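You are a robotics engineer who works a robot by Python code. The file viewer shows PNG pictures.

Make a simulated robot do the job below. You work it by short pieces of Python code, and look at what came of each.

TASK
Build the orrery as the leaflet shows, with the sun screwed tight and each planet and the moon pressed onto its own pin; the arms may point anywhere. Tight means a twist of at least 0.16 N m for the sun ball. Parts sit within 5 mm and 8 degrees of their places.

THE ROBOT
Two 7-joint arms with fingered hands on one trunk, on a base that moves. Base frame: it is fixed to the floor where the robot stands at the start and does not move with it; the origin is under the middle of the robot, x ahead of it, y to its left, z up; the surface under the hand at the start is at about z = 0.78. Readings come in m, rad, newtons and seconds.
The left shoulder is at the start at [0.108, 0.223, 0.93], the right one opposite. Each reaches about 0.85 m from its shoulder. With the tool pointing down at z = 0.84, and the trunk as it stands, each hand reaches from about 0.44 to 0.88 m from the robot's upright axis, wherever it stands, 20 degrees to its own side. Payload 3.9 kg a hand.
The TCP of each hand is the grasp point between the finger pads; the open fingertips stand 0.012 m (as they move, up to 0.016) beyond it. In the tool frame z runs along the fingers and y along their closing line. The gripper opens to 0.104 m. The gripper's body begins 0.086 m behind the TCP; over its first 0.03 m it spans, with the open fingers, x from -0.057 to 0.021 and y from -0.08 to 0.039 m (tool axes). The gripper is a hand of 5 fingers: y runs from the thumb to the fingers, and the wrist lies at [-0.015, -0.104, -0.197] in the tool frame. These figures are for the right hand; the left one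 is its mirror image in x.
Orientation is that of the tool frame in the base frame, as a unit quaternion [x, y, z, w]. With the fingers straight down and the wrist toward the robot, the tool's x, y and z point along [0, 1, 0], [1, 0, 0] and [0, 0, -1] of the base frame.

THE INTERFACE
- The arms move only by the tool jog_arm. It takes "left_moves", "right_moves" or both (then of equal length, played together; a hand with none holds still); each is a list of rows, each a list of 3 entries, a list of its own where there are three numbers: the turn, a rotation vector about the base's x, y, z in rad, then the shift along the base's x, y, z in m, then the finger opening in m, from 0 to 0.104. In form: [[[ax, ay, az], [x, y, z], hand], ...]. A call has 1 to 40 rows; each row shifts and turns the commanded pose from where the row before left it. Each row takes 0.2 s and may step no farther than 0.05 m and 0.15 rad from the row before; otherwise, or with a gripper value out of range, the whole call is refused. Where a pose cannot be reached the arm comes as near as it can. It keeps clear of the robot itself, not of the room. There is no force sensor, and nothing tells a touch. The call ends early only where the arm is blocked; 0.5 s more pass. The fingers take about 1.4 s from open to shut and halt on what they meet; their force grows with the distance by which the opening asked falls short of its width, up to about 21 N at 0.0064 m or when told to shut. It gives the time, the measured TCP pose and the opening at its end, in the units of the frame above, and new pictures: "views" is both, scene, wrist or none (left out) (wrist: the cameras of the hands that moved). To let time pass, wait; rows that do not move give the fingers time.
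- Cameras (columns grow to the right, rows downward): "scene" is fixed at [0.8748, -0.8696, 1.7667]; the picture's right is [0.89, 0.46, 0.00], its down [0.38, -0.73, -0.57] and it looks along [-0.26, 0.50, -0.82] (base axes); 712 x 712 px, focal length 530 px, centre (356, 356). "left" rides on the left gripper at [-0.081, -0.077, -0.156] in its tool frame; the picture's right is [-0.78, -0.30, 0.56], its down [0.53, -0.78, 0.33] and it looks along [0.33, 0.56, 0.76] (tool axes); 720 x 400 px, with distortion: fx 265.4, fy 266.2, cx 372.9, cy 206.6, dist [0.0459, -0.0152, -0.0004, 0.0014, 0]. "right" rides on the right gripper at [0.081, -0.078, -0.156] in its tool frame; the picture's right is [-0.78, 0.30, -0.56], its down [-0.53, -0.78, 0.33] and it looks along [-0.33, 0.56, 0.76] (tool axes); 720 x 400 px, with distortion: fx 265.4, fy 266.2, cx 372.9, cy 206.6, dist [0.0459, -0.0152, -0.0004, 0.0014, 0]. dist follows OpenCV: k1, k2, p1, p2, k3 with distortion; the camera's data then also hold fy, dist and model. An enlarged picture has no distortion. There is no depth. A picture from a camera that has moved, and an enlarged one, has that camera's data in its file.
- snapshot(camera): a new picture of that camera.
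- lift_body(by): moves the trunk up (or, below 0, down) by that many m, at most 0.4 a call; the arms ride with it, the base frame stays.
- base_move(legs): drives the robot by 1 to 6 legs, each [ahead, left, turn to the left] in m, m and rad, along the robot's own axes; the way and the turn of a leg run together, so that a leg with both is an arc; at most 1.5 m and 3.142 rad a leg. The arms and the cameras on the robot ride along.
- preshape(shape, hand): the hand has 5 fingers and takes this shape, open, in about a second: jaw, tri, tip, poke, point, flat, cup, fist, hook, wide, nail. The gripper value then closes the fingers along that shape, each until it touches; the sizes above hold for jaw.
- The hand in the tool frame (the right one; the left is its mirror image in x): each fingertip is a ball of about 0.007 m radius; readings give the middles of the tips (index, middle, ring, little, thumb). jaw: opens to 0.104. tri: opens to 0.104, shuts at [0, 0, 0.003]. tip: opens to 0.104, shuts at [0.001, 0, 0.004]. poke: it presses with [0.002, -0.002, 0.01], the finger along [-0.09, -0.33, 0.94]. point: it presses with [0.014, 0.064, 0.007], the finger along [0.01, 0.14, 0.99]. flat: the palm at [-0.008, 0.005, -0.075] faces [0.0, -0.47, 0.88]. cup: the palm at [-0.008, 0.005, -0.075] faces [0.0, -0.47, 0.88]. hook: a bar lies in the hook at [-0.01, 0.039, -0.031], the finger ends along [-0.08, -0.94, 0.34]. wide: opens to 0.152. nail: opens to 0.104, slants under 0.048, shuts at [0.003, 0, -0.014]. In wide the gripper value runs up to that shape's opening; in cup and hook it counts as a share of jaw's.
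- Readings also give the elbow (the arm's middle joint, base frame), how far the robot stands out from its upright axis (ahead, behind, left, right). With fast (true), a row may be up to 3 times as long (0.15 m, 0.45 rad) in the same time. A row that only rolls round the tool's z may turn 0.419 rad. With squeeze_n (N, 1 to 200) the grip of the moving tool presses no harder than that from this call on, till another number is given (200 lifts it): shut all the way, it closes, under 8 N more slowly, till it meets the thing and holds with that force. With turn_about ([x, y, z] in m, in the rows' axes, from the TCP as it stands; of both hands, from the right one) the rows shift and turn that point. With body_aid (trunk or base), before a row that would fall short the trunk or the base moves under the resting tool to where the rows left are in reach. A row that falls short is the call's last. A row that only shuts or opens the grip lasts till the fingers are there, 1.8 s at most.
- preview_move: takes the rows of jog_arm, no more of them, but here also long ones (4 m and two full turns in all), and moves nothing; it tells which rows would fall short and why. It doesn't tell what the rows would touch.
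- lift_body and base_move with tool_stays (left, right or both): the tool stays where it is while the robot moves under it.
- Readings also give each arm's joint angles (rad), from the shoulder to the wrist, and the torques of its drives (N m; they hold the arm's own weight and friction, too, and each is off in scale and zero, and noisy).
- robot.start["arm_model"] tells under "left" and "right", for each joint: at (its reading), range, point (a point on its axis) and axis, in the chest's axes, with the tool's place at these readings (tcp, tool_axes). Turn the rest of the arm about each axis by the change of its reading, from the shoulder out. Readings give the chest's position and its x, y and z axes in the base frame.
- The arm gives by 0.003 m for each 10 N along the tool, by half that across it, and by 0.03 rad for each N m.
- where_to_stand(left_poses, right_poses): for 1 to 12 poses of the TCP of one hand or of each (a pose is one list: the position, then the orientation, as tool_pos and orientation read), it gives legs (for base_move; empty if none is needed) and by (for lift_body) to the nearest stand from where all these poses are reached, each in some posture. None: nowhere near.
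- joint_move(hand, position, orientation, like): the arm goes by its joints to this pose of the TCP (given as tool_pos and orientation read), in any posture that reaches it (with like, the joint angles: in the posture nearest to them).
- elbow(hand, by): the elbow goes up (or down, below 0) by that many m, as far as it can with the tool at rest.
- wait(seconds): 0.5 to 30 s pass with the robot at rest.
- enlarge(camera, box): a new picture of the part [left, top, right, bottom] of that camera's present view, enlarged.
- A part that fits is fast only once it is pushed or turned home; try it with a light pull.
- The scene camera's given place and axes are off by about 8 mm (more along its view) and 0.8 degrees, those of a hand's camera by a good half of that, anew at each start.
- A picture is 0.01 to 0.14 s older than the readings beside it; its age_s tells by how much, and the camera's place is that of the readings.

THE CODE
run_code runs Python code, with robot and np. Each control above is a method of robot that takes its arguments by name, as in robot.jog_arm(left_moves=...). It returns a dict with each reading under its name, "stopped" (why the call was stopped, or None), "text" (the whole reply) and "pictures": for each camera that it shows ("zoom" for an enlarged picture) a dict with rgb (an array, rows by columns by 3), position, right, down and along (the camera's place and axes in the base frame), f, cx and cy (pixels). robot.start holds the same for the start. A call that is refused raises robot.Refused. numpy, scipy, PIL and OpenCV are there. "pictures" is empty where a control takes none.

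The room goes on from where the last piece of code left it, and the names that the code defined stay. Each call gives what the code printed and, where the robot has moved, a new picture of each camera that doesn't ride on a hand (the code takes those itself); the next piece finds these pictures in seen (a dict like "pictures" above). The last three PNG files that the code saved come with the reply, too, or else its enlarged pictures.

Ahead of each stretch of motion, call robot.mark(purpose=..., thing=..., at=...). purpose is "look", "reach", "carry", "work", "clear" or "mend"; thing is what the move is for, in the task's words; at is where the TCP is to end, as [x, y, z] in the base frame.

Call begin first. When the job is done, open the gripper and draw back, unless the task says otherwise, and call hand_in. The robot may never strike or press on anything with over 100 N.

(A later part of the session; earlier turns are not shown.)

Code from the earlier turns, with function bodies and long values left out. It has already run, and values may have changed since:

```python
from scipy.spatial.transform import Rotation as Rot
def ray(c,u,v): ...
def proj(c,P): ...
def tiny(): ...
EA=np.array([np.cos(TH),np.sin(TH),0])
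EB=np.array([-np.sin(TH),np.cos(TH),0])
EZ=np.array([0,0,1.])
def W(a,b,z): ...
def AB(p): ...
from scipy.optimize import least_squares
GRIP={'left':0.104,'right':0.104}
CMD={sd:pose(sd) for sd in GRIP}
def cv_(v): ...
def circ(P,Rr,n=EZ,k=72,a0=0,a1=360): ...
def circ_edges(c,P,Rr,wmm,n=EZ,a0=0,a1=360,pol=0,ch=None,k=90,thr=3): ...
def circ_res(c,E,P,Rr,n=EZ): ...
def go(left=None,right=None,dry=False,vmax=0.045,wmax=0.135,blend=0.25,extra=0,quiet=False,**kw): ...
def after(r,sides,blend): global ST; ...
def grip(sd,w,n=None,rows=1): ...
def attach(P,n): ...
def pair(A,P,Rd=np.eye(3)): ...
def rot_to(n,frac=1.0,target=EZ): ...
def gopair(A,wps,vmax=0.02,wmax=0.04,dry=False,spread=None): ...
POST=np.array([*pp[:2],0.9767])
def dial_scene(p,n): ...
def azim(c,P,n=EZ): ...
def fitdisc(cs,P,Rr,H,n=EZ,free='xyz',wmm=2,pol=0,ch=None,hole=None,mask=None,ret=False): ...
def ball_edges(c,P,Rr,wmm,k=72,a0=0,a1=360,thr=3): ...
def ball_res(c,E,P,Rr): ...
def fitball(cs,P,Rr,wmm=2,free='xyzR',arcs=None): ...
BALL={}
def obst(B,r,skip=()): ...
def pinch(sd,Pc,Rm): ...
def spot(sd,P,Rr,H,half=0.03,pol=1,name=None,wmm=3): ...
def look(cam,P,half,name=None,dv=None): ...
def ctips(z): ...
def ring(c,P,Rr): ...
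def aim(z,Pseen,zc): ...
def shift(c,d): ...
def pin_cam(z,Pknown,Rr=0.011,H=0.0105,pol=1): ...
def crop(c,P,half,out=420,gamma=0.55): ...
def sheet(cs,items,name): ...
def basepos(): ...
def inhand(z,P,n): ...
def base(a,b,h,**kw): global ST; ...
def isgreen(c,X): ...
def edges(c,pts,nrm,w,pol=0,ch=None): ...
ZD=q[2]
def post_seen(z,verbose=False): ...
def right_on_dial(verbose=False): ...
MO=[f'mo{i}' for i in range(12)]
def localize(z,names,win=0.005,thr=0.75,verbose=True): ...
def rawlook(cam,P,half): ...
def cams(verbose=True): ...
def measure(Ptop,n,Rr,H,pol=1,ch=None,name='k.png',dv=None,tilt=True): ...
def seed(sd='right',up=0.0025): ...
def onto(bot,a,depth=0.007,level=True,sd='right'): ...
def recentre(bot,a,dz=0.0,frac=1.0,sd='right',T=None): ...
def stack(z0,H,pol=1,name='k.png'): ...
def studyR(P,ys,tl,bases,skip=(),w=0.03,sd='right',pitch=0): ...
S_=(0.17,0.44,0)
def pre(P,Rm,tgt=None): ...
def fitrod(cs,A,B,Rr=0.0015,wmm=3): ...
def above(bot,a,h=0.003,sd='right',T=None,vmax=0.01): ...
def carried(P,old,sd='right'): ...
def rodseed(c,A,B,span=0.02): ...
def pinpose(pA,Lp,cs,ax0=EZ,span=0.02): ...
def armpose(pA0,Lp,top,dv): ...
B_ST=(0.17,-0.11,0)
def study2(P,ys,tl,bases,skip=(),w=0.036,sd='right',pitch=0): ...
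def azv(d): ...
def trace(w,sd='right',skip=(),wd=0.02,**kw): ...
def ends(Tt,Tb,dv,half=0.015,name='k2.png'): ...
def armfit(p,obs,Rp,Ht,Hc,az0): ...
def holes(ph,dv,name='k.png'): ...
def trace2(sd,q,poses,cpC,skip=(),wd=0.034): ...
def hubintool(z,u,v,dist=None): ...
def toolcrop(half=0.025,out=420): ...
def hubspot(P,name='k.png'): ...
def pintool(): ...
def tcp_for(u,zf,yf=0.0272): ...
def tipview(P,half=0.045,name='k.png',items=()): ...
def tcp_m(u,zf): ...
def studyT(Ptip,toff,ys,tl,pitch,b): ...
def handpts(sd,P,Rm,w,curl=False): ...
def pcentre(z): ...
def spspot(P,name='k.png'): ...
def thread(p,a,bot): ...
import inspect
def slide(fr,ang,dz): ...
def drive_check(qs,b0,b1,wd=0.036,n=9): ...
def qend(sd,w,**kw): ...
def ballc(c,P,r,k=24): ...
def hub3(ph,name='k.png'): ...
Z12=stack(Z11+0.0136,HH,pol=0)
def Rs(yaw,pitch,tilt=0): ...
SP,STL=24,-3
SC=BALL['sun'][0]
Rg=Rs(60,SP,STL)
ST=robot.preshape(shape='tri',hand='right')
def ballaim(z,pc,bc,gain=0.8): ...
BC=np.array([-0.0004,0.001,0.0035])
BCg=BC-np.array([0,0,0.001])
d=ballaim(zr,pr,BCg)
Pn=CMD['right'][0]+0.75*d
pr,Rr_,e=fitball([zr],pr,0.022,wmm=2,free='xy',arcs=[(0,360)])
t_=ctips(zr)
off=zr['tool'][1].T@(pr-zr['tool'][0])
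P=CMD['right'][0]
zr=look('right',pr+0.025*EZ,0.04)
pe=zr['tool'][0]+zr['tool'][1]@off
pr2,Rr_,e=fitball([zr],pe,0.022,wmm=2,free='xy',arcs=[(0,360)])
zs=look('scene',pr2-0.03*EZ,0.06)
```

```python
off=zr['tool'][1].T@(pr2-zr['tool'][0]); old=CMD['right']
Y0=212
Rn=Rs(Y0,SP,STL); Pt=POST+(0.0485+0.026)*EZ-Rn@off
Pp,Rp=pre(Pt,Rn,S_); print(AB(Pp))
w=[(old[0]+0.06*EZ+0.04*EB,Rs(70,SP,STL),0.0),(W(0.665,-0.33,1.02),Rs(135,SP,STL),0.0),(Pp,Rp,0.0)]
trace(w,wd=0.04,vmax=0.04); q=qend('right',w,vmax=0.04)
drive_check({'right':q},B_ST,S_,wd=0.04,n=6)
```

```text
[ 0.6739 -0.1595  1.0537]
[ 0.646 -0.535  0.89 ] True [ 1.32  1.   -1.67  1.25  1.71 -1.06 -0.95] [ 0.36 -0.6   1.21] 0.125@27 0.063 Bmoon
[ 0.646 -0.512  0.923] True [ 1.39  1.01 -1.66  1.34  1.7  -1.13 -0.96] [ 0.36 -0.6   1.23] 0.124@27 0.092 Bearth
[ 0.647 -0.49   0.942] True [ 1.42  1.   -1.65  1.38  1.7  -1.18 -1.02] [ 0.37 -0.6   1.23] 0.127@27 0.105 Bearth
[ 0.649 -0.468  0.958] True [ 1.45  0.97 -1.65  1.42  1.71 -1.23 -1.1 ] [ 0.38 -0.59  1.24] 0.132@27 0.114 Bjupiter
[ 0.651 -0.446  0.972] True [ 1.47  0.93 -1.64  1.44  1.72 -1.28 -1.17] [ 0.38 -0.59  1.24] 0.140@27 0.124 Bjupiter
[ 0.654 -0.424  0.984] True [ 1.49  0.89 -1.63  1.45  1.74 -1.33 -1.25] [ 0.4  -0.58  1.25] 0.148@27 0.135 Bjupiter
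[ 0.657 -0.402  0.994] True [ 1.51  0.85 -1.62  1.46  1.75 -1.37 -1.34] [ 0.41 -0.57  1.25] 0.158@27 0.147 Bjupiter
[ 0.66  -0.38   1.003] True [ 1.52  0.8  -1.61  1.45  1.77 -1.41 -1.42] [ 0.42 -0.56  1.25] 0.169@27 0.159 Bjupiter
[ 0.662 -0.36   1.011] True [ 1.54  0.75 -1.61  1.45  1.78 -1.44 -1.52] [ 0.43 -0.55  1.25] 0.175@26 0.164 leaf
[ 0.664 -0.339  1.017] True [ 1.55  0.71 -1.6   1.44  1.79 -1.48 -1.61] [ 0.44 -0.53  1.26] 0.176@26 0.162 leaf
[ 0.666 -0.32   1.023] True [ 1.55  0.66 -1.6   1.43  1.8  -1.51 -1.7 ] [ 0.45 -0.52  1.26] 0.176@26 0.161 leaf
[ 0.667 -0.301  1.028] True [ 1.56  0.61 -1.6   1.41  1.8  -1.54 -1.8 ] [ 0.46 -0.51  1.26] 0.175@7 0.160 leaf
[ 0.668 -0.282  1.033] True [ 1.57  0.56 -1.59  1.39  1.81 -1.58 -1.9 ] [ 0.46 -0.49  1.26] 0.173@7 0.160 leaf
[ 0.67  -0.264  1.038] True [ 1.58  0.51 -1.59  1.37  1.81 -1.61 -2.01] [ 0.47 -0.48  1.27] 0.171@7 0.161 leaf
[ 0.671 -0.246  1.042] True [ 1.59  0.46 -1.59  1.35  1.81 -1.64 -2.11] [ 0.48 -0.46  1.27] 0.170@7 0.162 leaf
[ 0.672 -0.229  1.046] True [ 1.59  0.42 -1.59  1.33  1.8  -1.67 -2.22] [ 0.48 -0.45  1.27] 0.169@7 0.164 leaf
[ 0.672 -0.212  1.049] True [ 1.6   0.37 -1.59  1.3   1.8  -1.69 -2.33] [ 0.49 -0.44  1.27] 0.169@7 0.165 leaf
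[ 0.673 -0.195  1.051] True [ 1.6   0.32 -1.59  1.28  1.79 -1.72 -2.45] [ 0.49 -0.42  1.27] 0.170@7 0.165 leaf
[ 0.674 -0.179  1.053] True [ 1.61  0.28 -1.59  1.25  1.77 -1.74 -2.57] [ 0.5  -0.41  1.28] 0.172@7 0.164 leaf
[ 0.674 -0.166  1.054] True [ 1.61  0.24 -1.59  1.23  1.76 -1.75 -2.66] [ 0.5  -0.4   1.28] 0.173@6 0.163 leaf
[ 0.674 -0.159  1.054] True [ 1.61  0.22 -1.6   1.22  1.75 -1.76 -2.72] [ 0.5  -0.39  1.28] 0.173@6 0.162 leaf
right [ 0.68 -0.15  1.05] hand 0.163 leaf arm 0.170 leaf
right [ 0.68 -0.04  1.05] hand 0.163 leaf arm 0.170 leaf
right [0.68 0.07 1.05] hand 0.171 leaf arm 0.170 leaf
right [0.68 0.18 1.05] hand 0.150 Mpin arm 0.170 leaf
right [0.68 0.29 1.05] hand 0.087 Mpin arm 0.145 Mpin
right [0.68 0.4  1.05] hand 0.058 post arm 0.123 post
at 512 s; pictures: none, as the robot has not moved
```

```python
go(right=w,vmax=0.04,blend=0)
base(*S_)
pc=CMD['right'][0]+CMD['right'][1]@off
dvl=localize(rawlook('left',np.array([*POST[:2],ZD]),0.065),MO,0.008,0.7)
zl=look('left',pc-0.03*EZ,0.06,dv=dvl); zs=look('scene',pc-0.03*EZ,0.06); zr=look('right',pc,0.04)
sheet([crop(zl,pc-0.032*EZ,0.055,600),crop(zs,pc-0.032*EZ,0.055,600),crop(zr,pc,0.04,600)],[pc,circ(pc-0.0485*EZ,0.0095,k=24),circ(POST,0.00215,k=12)],'k.png'); tiny()
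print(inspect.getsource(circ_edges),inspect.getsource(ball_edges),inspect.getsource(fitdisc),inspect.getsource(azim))
```

```text
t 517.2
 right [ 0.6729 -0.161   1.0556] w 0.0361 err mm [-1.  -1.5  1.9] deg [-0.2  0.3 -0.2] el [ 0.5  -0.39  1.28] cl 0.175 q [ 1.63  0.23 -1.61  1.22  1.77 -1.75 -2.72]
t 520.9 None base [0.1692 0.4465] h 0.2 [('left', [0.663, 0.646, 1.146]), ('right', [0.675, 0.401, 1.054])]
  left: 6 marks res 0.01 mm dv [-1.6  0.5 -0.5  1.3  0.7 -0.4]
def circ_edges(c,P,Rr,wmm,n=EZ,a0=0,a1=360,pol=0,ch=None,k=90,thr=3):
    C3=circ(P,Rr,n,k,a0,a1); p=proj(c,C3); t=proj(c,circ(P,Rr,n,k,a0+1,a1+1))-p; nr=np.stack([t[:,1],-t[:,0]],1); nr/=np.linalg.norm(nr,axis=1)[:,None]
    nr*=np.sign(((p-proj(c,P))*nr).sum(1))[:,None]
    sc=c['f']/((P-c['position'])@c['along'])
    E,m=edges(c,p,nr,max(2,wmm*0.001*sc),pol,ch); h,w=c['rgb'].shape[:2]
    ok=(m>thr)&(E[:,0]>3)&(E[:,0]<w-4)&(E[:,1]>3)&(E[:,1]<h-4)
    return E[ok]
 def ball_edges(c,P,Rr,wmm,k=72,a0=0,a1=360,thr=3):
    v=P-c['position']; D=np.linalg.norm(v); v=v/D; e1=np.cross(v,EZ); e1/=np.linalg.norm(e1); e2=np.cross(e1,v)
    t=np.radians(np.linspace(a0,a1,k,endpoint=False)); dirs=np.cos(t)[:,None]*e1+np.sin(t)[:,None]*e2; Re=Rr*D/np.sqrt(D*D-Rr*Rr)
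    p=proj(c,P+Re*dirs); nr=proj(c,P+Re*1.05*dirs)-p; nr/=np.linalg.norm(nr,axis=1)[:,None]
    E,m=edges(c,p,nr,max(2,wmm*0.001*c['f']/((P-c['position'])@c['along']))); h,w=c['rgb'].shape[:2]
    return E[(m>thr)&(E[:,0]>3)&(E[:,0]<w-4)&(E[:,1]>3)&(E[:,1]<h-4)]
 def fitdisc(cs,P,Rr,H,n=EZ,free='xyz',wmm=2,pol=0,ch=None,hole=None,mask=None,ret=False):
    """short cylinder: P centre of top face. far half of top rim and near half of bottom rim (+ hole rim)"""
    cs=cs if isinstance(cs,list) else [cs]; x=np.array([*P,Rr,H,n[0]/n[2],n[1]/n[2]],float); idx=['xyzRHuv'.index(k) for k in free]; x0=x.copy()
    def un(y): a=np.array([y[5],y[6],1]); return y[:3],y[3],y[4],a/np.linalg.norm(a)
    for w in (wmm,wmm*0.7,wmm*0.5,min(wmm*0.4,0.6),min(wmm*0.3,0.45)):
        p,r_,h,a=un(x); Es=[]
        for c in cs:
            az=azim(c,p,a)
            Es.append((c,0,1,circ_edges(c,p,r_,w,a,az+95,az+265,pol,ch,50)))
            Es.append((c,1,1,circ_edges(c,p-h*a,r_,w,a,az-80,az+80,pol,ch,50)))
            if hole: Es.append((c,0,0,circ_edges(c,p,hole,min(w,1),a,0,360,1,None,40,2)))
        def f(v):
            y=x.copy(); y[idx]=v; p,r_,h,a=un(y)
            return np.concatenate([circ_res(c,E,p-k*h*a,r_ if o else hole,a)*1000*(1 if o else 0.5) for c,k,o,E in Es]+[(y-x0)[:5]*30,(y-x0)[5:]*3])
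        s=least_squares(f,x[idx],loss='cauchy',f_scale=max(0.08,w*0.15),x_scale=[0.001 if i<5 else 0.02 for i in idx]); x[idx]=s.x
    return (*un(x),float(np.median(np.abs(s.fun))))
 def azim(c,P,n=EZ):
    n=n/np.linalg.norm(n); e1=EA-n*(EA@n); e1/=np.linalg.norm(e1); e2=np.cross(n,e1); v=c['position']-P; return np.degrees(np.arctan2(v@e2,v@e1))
at 521 s; pictures: scene, k.png, t.png
```

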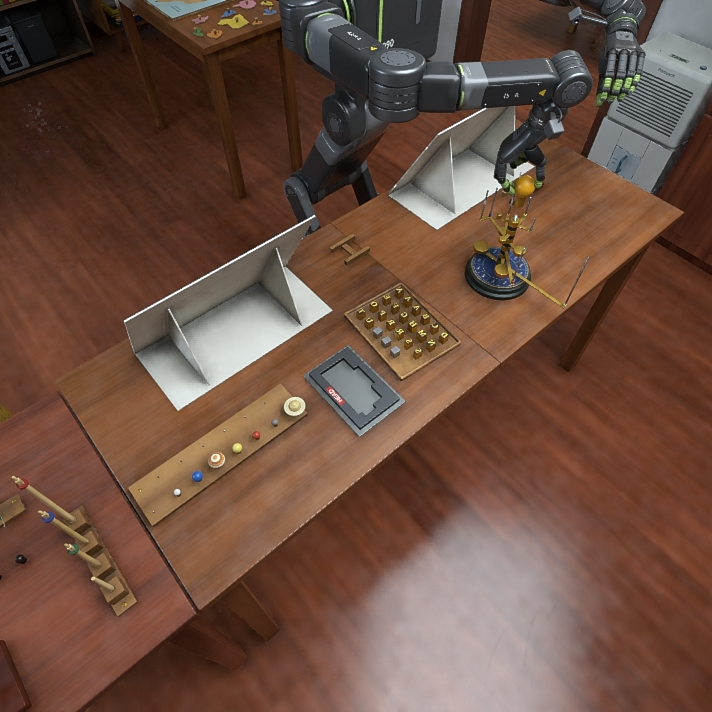

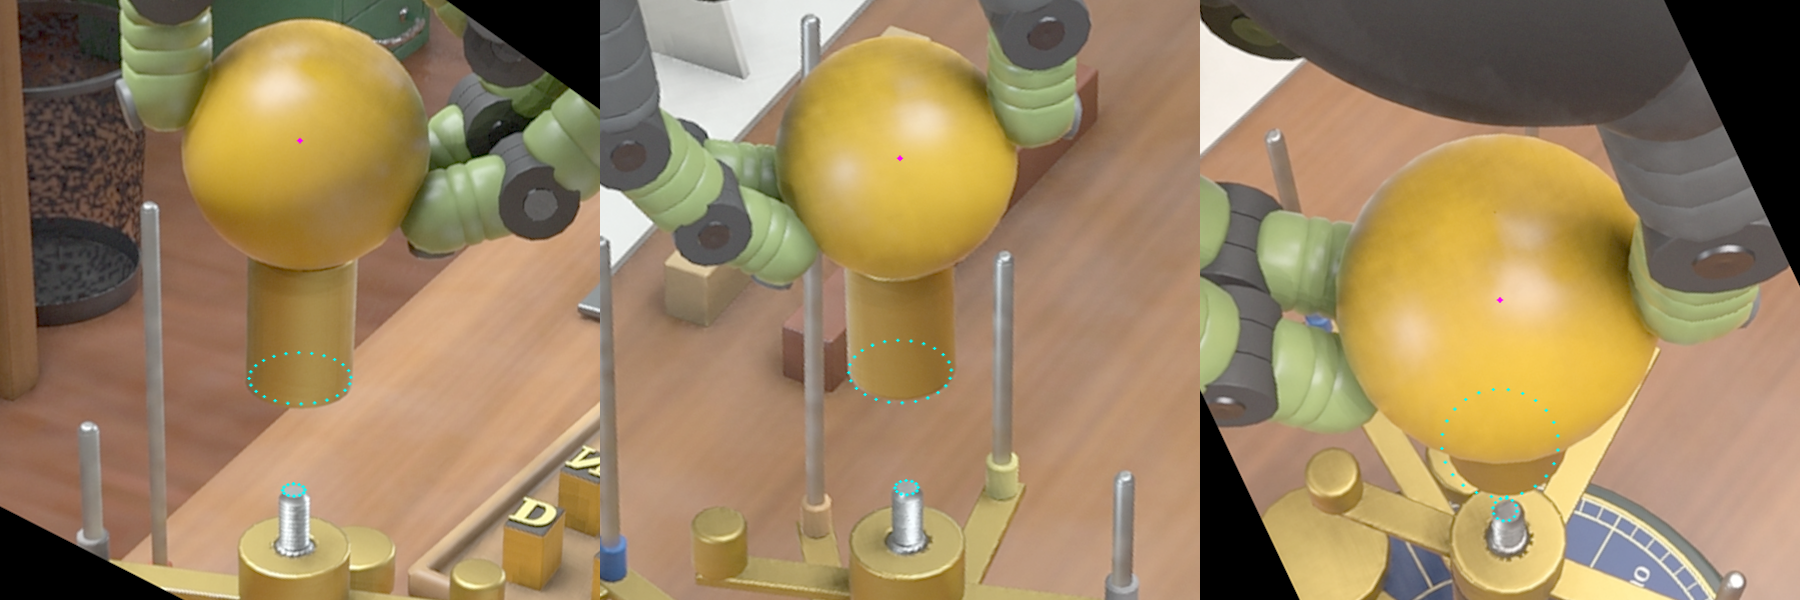

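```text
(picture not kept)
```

```python
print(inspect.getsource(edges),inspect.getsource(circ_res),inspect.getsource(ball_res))
RSUN=0.022; RST=0.0098; LST=0.0485
def side_edges(c,P1,P2,r,wmm,k=14):
    E=[]
    for sg in (1,-1):
        Ps=P1+(P2-P1)*np.linspace(0,1,k)[:,None]; n=(P2-P1)/np.linalg.norm(P2-P1); v=Ps-c['position']; e=np.cross(v,n); e/=np.linalg.norm(e,axis=1)[:,None]
        p=proj(c,Ps+sg*r*e); nr=proj(c,Ps+sg*1.1*r*e)-p; nr/=np.linalg.norm(nr,axis=1)[:,None]
        E_,m=edges(c,p,nr,max(2,wmm*0.001*c['f']/((P1-c['position'])@c['along']))); E.append(E_[m>3])
    return np.vstack(E)
def line_res(c,E,P,n,r):
    out=[]
    for u,v in E:
        o,d=ray(c,u,v); m=np.cross(d,n); out.append(abs((P-o)@m)/np.linalg.norm(m)-r)
    return np.array(out)
def fitsun(cs,c0,n0=EZ,wmm=1.5,dims=False,stem=None):
    x=np.array([*c0,n0[0]/n0[2],n0[1]/n0[2],RSUN,RST,LST]); k=8 if dims else 5; x0=x.copy(); stem=stem or cs
    def un(y): a=np.array([y[3],y[4],1]); return y[:3],a/np.linalg.norm(a),y[5],y[6],y[7]
    for w in (wmm,wmm*0.7,wmm*0.5,0.5,0.4):
        c_,n,R_,r,L=un(x); Eb=[ball_edges(c,c_,R_,w,60,-50,230) for c in cs]
        Es=[side_edges(c,c_-0.033*n,c_-(L-0.002)*n,r,w) for c in stem]; Ec=[circ_edges(c,c_-L*n,r,w,n,azim(c,c_,n)-75,azim(c,c_,n)+75,0,None,30) for c in stem]
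        def f(v):
            y=x.copy(); y[:k]=v; c_,n,R_,r,L=un(y)
            return np.concatenate([ball_res(c,E,c_,R_)*1000 for c,E in zip(cs,Eb)]+[line_res(c,E,c_,n,r)*1000 for c,E in zip(stem,Es)]+[circ_res(c,E,c_-L*n,r,n)*1000 for c,E in zip(stem,Ec)]+[(y-x0)[3:5]*3])
        s=least_squares(f,x[:k],loss='cauchy',f_scale=max(0.08,w*0.15),x_scale=np.array([.001,.001,.001,.02,.02,.001,.001,.001])[:k]); x[:k]=s.x
    return (*un(x),float(np.median(np.abs(s.fun))))
c_,n,R_,r_,L_,e=fitsun([zl,zs],pc,dims=True,wmm=2); print(AB(c_),AB(n),R_,r_,L_,e,'bottom-post',AB(c_-L_*n-POST)*1000)
sheet([crop(zl,pc-0.02*EZ,0.045,600),crop(zs,pc-0.02*EZ,0.045,600)],[c_,circ(c_-L_*n,r_,n,k=24),circ(c_-0.03*n,r_,n,k=24),ballc(zl,c_,R_,36),circ(POST,0.00215,k=12)],'k.png')
```

```text
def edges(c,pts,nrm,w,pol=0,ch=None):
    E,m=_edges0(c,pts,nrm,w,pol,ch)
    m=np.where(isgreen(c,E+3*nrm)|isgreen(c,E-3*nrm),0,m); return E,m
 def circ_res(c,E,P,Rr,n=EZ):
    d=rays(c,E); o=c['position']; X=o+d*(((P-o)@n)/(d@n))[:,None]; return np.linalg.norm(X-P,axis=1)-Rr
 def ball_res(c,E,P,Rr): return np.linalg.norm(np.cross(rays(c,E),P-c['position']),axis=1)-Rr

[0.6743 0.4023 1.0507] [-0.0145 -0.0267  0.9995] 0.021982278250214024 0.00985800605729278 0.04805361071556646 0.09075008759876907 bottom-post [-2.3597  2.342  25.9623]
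at 521 s; pictures: k.png
```

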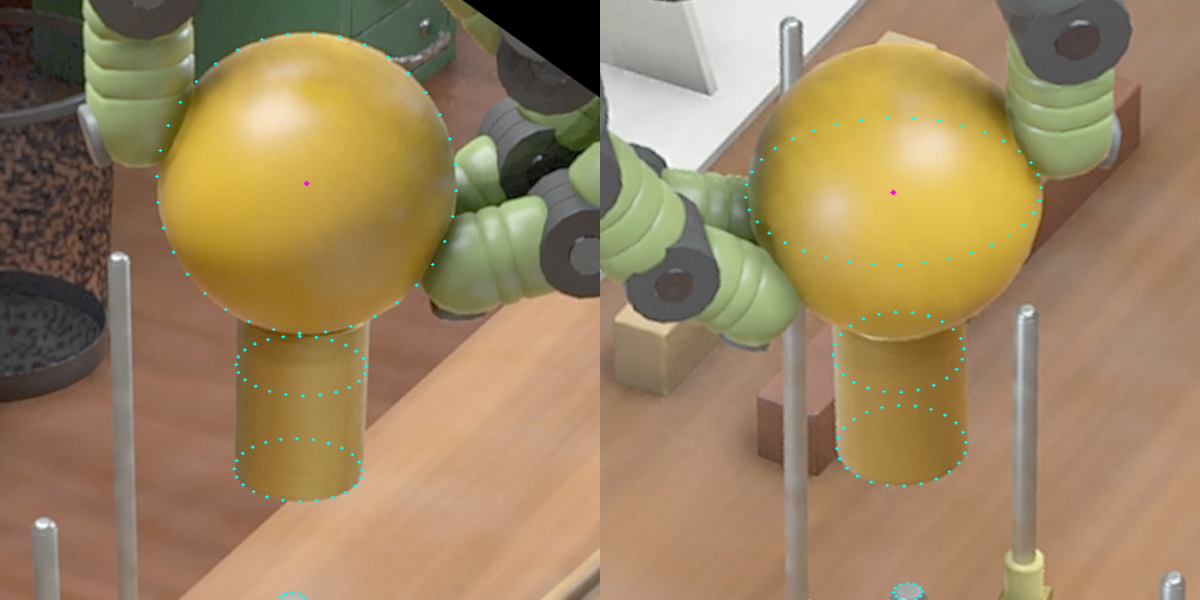

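```python
RST=r_; LST=L_
def sunlook(c0,name='k.png',n0=EZ,wmm=1.5):
    dvl=localize(rawlook('left',np.array([*POST[:2],ZD]),0.065),MO,0.008,0.7,verbose=False)
    zl=look('left',c0-0.022*EZ,0.055,dv=dvl); zs=look('scene',c0-0.022*EZ,0.055)
    c_,n,_,_,_,e=fitsun([zl,zs],c0,n0,wmm); b=c_-LST*n
    print('sun',AB(c_),'axis',AB(n),'bottom-post mm',(AB(b-POST)*1000).round(2),'gap to hub mm %.2f'%((b[2]-Z12)*1000),'res %.2f'%e)
    sheet([crop(c,c0-0.025*EZ,0.045,560) for c in (zl,zs)],[c_,circ(b,RST,n,k=24),circ(POST,0.00215,k=12),circ(np.array([*POST[:2],Z12]),0.011,k=24)],name); return c_,n,b
old=CMD['right']; b=c_-L_*n
above(b,n,0.0025,vmax=0.008)
c_,n,b=sunlook(carried(c_,old)); tiny()
```

```text
t 521.9
 right [0.6793 0.4013 1.0303] w 0.0364 err mm [ 1.3  1.4 -0. ] deg [-0.1 -0.2 -0. ] el [0.5  0.18 1.27] cl 0.200 q [ 1.59  0.21 -1.63  1.18  1.74 -1.74 -2.74]
sun [0.6774 0.4029 1.0271] axis [0.006  0.0059 1.    ] bottom-post mm [-0.2   1.44  2.32] gap to hub mm 15.73 res 0.08
at 522 s; pictures: scene, k.png, t.png
```

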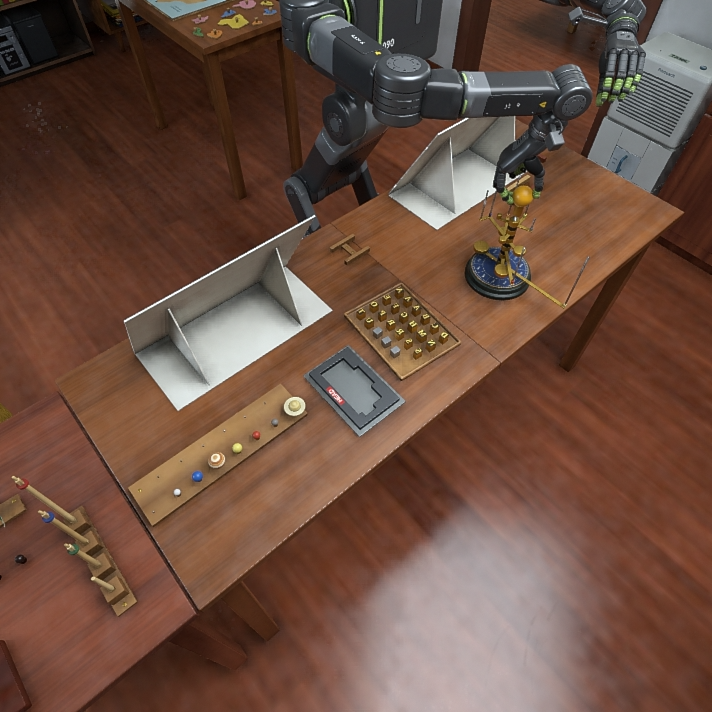

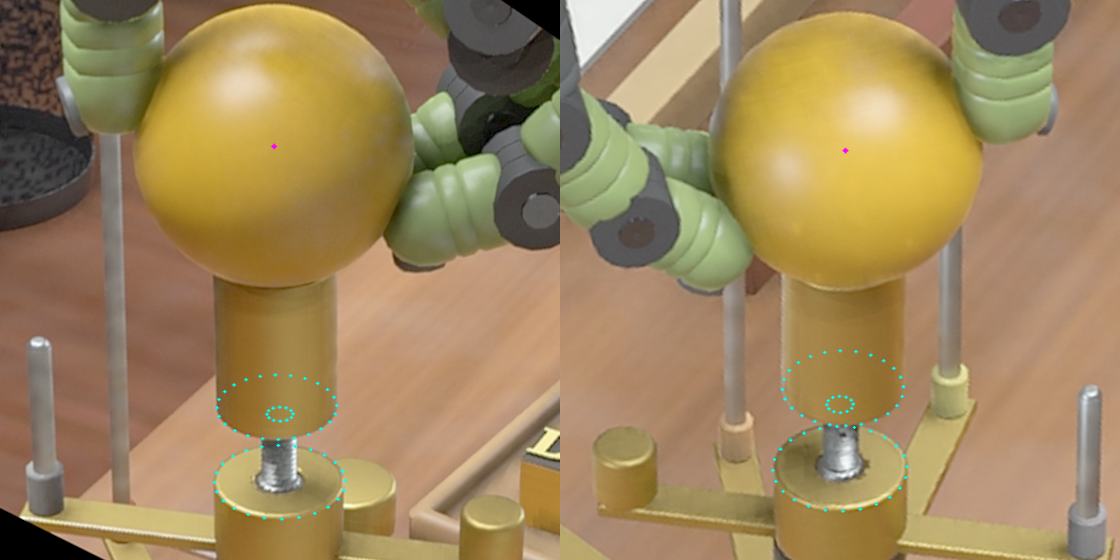

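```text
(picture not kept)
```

```python
old=CMD['right']; b2=b+0.2*(POST-b)*[1,1,0]
go(right=[recentre(b2,n,dz=-0.0008,frac=0.6),recentre(b2,n,dz=-0.0045,frac=0.6)],vmax=0.003,blend=0)
ce=carried(c_,old); c_,n,b=sunlook(ce); print('vs expected mm',(AB(c_-ce)*1000).round(2),ST['right_joint torques']); tiny()
```

```text
t 522.6
 right [0.68   0.3982 1.0268] w 0.0356 err mm [ 1.8 -0.6  1. ] deg [-0.1 -0.2 -0. ] el [0.5  0.18 1.27] cl 0.199 q [ 1.58  0.21 -1.64  1.18  1.73 -1.74 -2.74]
sun [0.6779 0.4015 1.0225] axis [0.0099 0.012  0.9999] bottom-post mm [ 0.05 -0.23 -2.25] gap to hub mm 11.16 res 0.09
vs expected mm [ 0.28 -0.23 -0.07] [16.74, 0.53, 6.13, 1.04, 0.3, -0.27, 0.1]
at 523 s; pictures: scene, k.png, t.png
```

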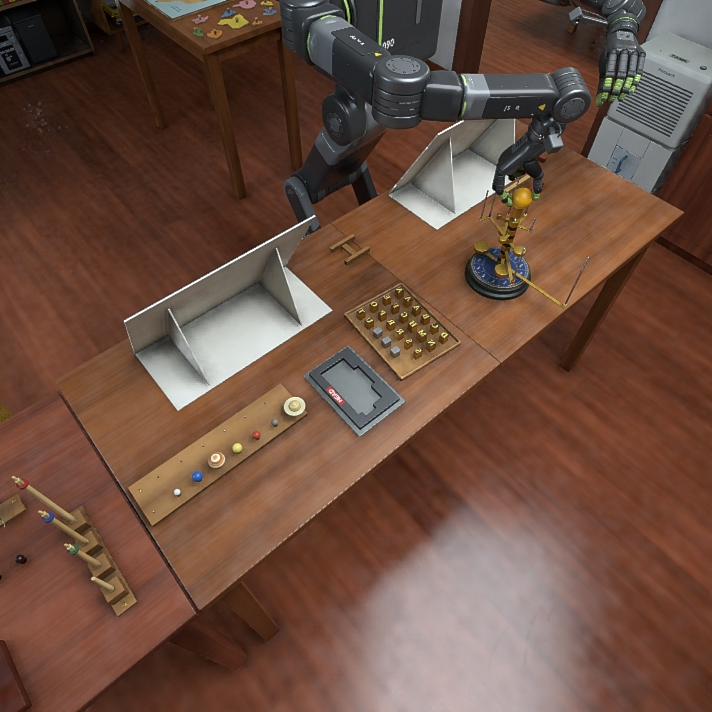

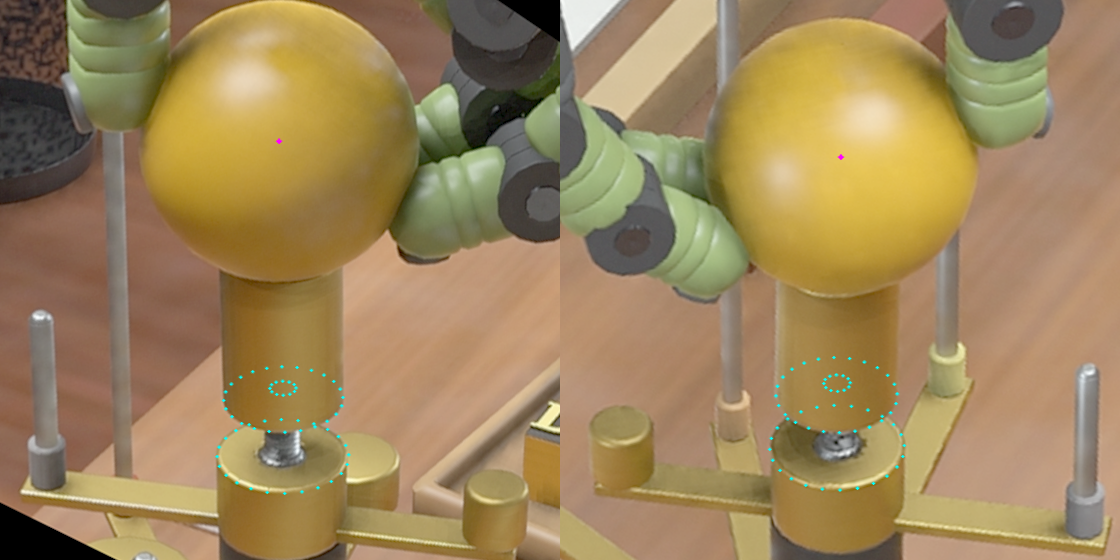

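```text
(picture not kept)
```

```python
old=CMD['right']
go(right=[recentre(b,n,dz=-0.004,frac=0.6)],vmax=0.002,blend=0)
ce=carried(c_,old); c_,n,b=sunlook(ce); print('vs expected mm',(AB(c_-ce)*1000).round(2),ST['right_joint torques']); tiny()
```

```text
t 523.5
 right [0.6786 0.3992 1.0221] w 0.0322 err mm [0.7 0.5 0.3] deg [-0.  -0.1 -0.1] el [0.5  0.18 1.26] cl 0.197 q [ 1.58  0.21 -1.64  1.19  1.72 -1.73 -2.74]
sun [0.6772 0.4017 1.0167] axis [-0.0021  0.0005  1.    ] bottom-post mm [-0.04  0.44 -8.  ] gap to hub mm 5.40 res 0.09
vs expected mm [-0.33  0.23 -1.75] [16.43, 0.08, 7.16, 0.03, 0.13, -0.21, 0.06]
at 524 s; pictures: scene, k.png, t.png
```

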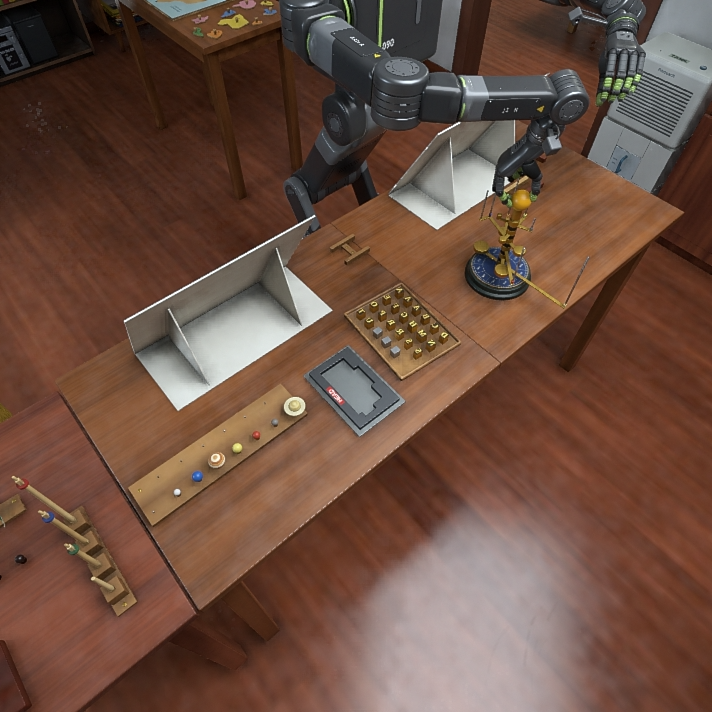

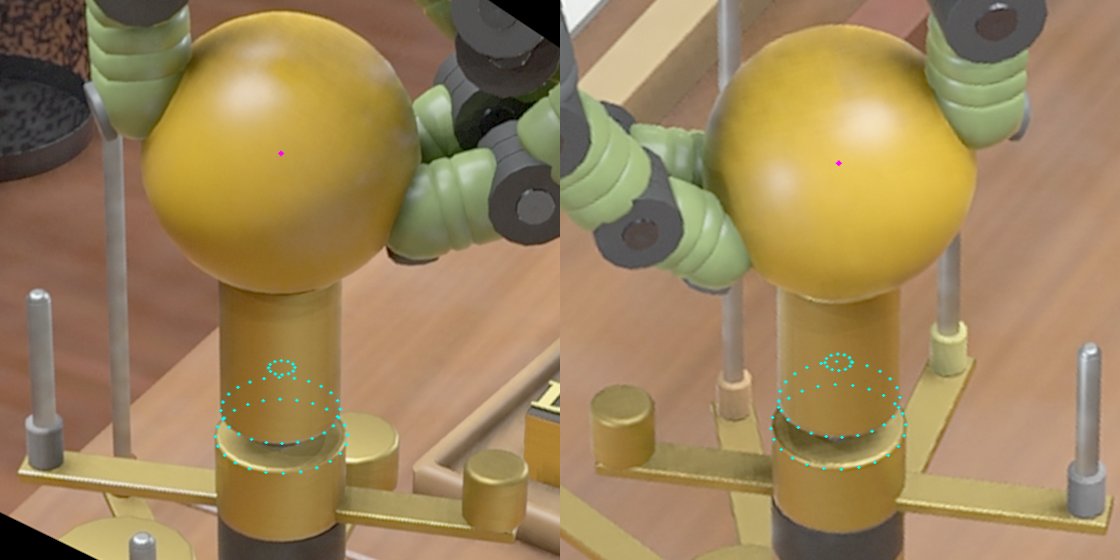

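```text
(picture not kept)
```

```python
P,Rm=CMD['right']; print(np.array(ST['right_fingertips']),'ball in tool',Rm.T@(c_-P),'earlier',off)
zr=look('right',c_,0.04); pr,_,e=fitball([zr],zr['tool'][0]+zr['tool'][1]@(Rm.T@(c_-P)),0.022,wmm=2,free='xy',arcs=[(0,360)]); print('ball in tool by hand cam',zr['tool'][1].T@(pr-zr['tool'][0]))
t_=ctips(zr); print((np.linalg.norm(t_-pr,axis=1)*1000).round(1))
sheet([crop(zr,pr,0.045,600)],[ballc(zr,pr,0.022,36),*t_[[0,1,4]]],'k.png')
AX=np.array([POST[0],POST[1],0.0])
def stroke_rows(ang,dz,w,step,axis=None,ramp=(0.35,0.7)):
    """rows that turn the right tool by ang (deg, + = anticlockwise from above) about a vertical axis and sink it by dz"""
    P,Rm=CMD['right']; ax=AX if axis is None else axis; a=np.radians(ang); k=len(ramp)
    N=max(2*k,int(np.ceil(abs(a)/step+2*(k-sum(ramp))))); wt=np.ones(N); wt[:k]=ramp; wt[N-k:]=ramp[::-1]
    s=np.concatenate([[0],np.cumsum(wt)])/wt.sum()
    Ps=[ax+Rot.from_rotvec(EZ*a*x).as_matrix()@(P-ax)-dz*x*EZ for x in s]
    W_=np.broadcast_to(w,N) if np.ndim(w)==0 else np.interp(s[1:],np.linspace(0,1,len(w)),w)
    rows=[[(EZ*a*(s[i+1]-s[i])).tolist(),(Ps[i+1]-Ps[i]).tolist(),float(W_[i])] for i in range(N)]
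    return rows,(Ps[-1],Rot.from_rotvec(EZ*a).as_matrix()@Rm)
rows,end=stroke_rows(-305,0.001,0.0,0.145); print(len(rows)); print(robot.preview_move(right_moves=rows[:40])['text'][:400]); tiny()
```

```text
[[ 0.0078  0.0225  0.004 ]
 [-0.0085  0.0234  0.0042]
 [-0.0243 -0.0058 -0.0659]
 [-0.0372 -0.0045 -0.0699]
 [-0.0003 -0.0232  0.0035]] ball in tool [-0.0027  0.001   0.0052] earlier [-0.0007  0.      0.0027]
ball in tool by hand cam [-0.0007  0.001   0.0051]
[23.2 23.8 75.1 83.6 24.2]
39
every row is in reach
right fingertips at the last pose, as now bent (base frame): [[0.78, 0.096, 1.009], [0.764, 0.102, 1.01], [0.751, 0.107, 1.086], [0.74, 0.11, 1.09], [0.79, 0.137, 1.028]]
at 524 s; pictures: scene, k.png, t.png
```

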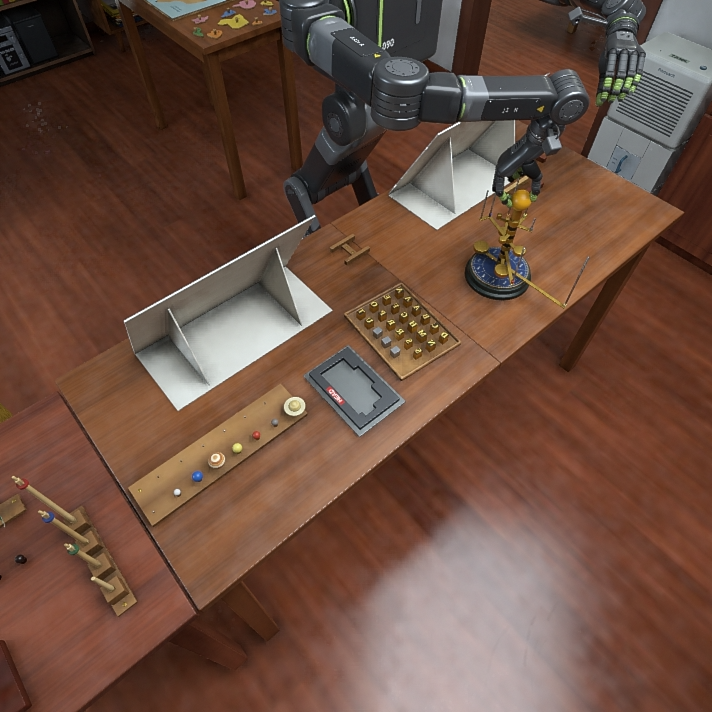

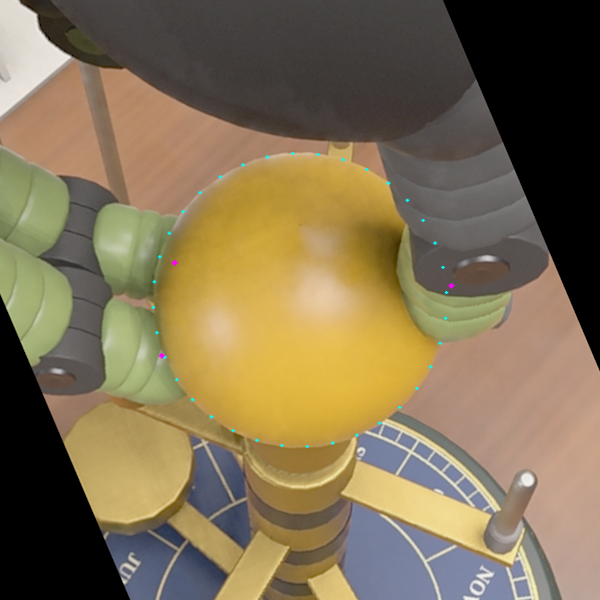

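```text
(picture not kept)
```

```python
def turn(ang,dz,w=0.0,step=0.145,axis=None,ramp=(0.35,0.7),**kw):
    rows,end=stroke_rows(ang,dz,w,step,axis,ramp)
    if step>0.15: kw['fast']=True
    r=robot.jog_arm(right_moves=rows,views='wrist',**kw); CMD['right']=end; GRIP['right']=rows[-1][2]; after(r,['right'],0); print(' torques',r['right_joint torques']); return r
robot.mark(purpose='work',thing='sun',at=CMD['right'][0].tolist())
P,Rm=CMD['right']; 
turn(-150,0.0015)
c1_,n1,b1=sunlook(c_-0.0006*EZ,wmm=2); print('sank mm',(c_[2]-c1_[2])*1000); tiny()
```

```text
t 528.0
 right [0.6785 0.4025 1.021 ] w 0.0306 err mm [ 2.9 -0.6  0.7] deg [ 0.2 -0.1 -0.5] el [0.5  0.13 1.27] cl 0.205 q [ 1.64  0.34 -1.71  1.36  1.64 -1.21 -0.09]
 torques [15.11, -1.58, 7.15, 1.69, 1.16, 0.14, 0.3]
sun [0.6772 0.4017 1.0164] axis [0.0002 0.0026 1.    ] bottom-post mm [-0.09  0.39 -8.39] gap to hub mm 5.02 res 0.09
sank mm 0.38866467190001863
at 528 s; pictures: scene, k.png, t.png
```

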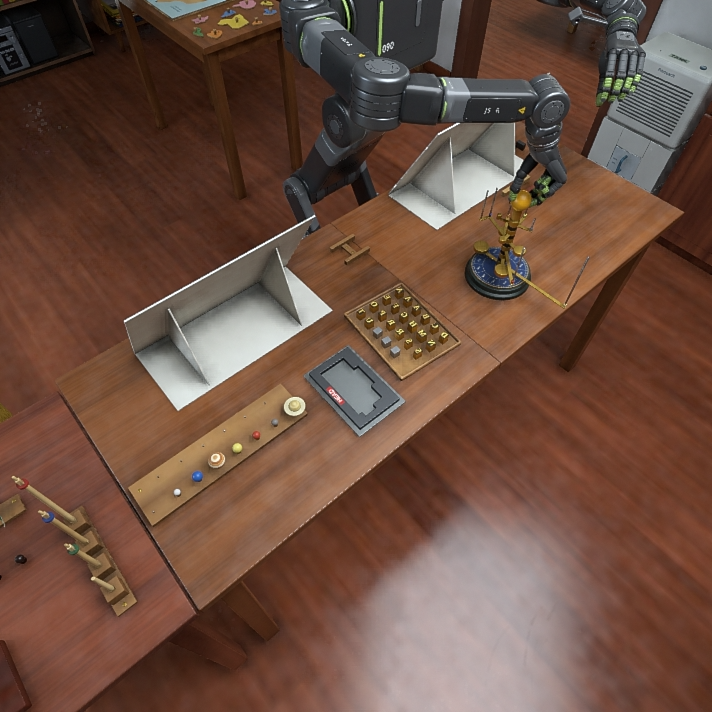

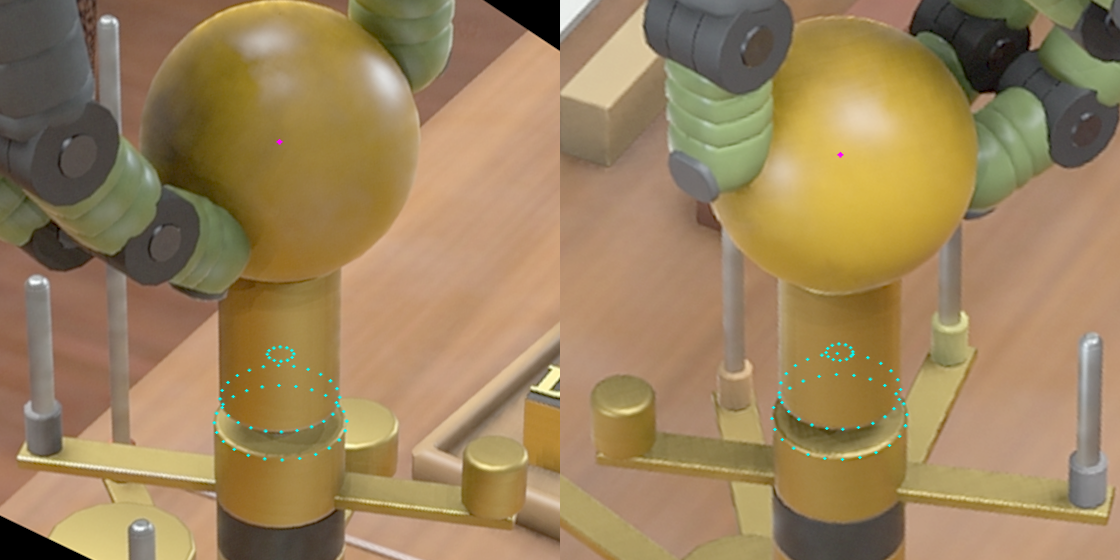

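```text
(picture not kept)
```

```python
c_=c1_
def inhand(c0,name=None):
    zr=look('right',c0,0.04); T,Rt=zr['tool']
    pr,_,e=fitball([zr],c0,0.022,wmm=3,free='xy',arcs=[(0,360)]); bt=Rt.T@(pr-T)
    P,Rm=CMD['right']; print('ball in tool mm',(bt*1000).round(1),'| actual-CMD mm',(AB(c0-(P+Rm@bt))*1000).round(1),'| cmd axis-post mm',(AB(P+Rm@BC-c0)*1000).round(1),'tips',(np.linalg.norm(ctips(zr)-pr,axis=1)*1000)[[0,1,4]].round(1))
    if name: sheet([crop(zr,pr,0.045,500)],[ballc(zr,pr,0.022,36),*ctips(zr)[[0,1,4]]],name)
    return bt
bt=inhand(c_,'k.png'); print(np.array(ST['right_fingertips'])); tiny()
```

```text
ball in tool mm [-1.7  0.1  5.3] | actual-CMD mm [0.9 1.2 0.9] | cmd axis-post mm [-1.4  0.8  0.3] tips [23.7 24.3 24.4]
[[ 0.0083  0.0216  0.0048]
 [-0.0085  0.0234  0.0042]
 [-0.0243 -0.0058 -0.0659]
 [-0.0372 -0.0045 -0.0699]
 [-0.0005 -0.0242  0.0035]]
at 528 s; pictures: k.png, t.png
```

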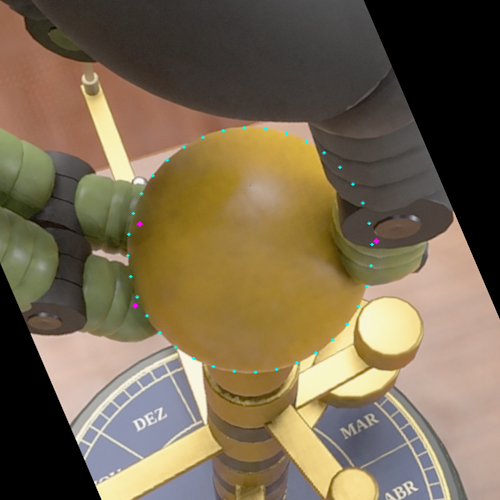

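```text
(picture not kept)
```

```python
BCn=np.array([-0.0004,0.001,0.005]); EM=0.0013*EB+0.0005*EZ
def stroke_rows(ang,ctr,w,step,ramp=(0.35,0.7),lead=0.4):
    """turn the right tool by ang (deg, + anticlockwise from above) about the vertical through the grip centre, which ends at ctr"""
    P,Rm=CMD['right']; c0=P+Rm@BCn; a=np.radians(ang); k=len(ramp)
    N=max(2*k,int(np.ceil(abs(a)/step+2*(k-sum(ramp))))); wt=np.ones(N); wt[:k]=ramp; wt[N-k:]=ramp[::-1]
    s=np.concatenate([[0],np.cumsum(wt)])/wt.sum()
    Ps=[c0+(ctr-c0)*np.array([min(1,x/lead),min(1,x/lead),x])-Rot.from_rotvec(EZ*a*x).as_matrix()@Rm@BCn for x in s]
    W_=np.broadcast_to(w,N) if np.ndim(w)==0 else np.interp(s[1:],np.linspace(0,1,len(w)),w)
    rows=[[(EZ*a*(s[i+1]-s[i])).tolist(),(Ps[i+1]-Ps[i]).tolist(),float(W_[i])] for i in range(N)]
    return rows,(Ps[-1],Rot.from_rotvec(EZ*a).as_matrix()@Rm)
def turn(ang,ctr,w=0.0,step=0.145,ramp=(0.35,0.7),**kw):
    rows,end=stroke_rows(ang,ctr,w,step,ramp)
    if step>0.15: kw['fast']=True
    r=robot.jog_arm(right_moves=rows,views='wrist',**kw); CMD['right']=end; GRIP['right']=rows[-1][2]; after(r,['right'],0); print(' torques',r['right_joint torques']); return r
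def yawnow(): y=AB(CMD['right'][1][:,0]); return (np.degrees(np.arctan2(y[1],y[0]))-90)
P,Rm=CMD['right']; print(yawnow())
worst=(9,'')
for y in range(0,-360,-5):
    R_=Rot.from_rotvec(EZ*np.radians(y)).as_matrix()@Rm
    worst=min(worst,obst(*handpts('right',np.array([*POST[:2],1.0113])-R_@BCn,R_,0.054,True),('post',)))
print('clearance at the final height, open',worst)
turn(-162,c_-0.00045*EZ-EM,step=0.25)
c1_,n1,b1=sunlook(c_-0.0004*EZ); print('sank mm',(c_[2]-c1_[2])*1000); c_=c1_; bt=inhand(c_); tiny()
```

```text
63.47469785376822
clearance at the final height, open (0.007877128488371122, 'Ypin')
t 531.3
 right [0.6799 0.3993 1.0194] w 0.0325 err mm [ 2.3 -0.  -1. ] deg [ 0.  -0.1 -0.1] el [0.5  0.17 1.3 ] cl 0.202 q [ 1.72  0.22 -1.85  1.29  1.72 -1.62  2.76]
 torques [14.17, -0.17, 5.82, 0.65, 0.59, 0.25, -0.06]
sun [0.6772 0.4017 1.0159] axis [-0.0064 -0.0005  1.    ] bottom-post mm [ 0.17  0.52 -8.87] gap to hub mm 4.53 res 0.10
sank mm 0.4830330135270344
ball in tool mm [0.6 0.6 4.3] | actual-CMD mm [-1.1  1.3 -0.3] | cmd axis-post mm [ 0.  -1.9  0.9] tips [23.3 23.7 22.7]
at 531 s; pictures: scene, k.png, t.png
```

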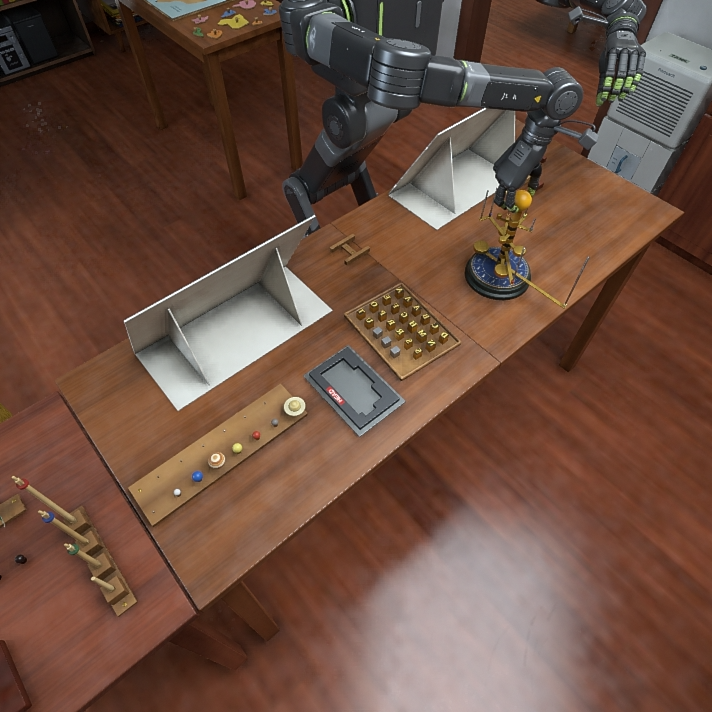

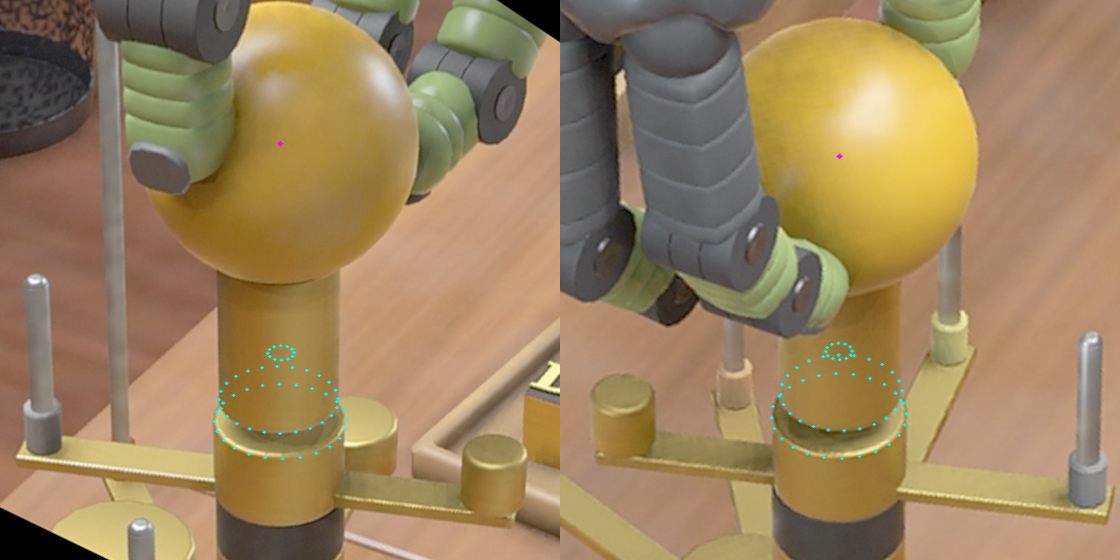

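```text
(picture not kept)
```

```python
def cyc_back(ang,ctr,wopen=0.054,step=0.4):
    rows,end=stroke_rows(ang,ctr,wopen,step,(0.4,0.8)); rows=[[[0,0,0],[0,0,0],wopen]]+rows
    r=robot.jog_arm(right_moves=rows,views='wrist',fast=True); CMD['right']=end; GRIP['right']=wopen; after(r,['right'],0); print(' torques',r['right_joint torques']); return r
EM=-0.0003*EA+0.0013*EB+0.0002*EZ
cyc_back(312,c_-EM)
c1_,n1,b1=sunlook(c_); print('sank mm',(c_[2]-c1_[2])*1000); c_=c1_; bt=inhand(c_); tiny()
```

```text
t 536.3
 right [0.6778 0.3992 1.0198] w 0.0533 err mm [ 0.9 -0.2 -0.9] deg [-0.   0.1  0. ] el [0.51 0.18 1.26] cl 0.196 q [ 1.6   0.21 -1.64  1.2   1.75 -1.73 -2.74]
 torques [15.29, 0.48, 6.05, 0.35, 0.26, -0.25, 0.13]
sun [0.6772 0.4016 1.0159] axis [-0.0006 -0.0005  1.    ] bottom-post mm [-0.06  0.45 -8.84] gap to hub mm 4.57 res 0.08
sank mm -0.036431179312845785
ball in tool mm [1.3 0.3 4.3] | actual-CMD mm [-1.5  2.4 -0.6] | cmd axis-post mm [-0.2 -1.6  1.1] tips [35.  35.  34.8]
at 536 s; pictures: scene, k.png, t.png
```

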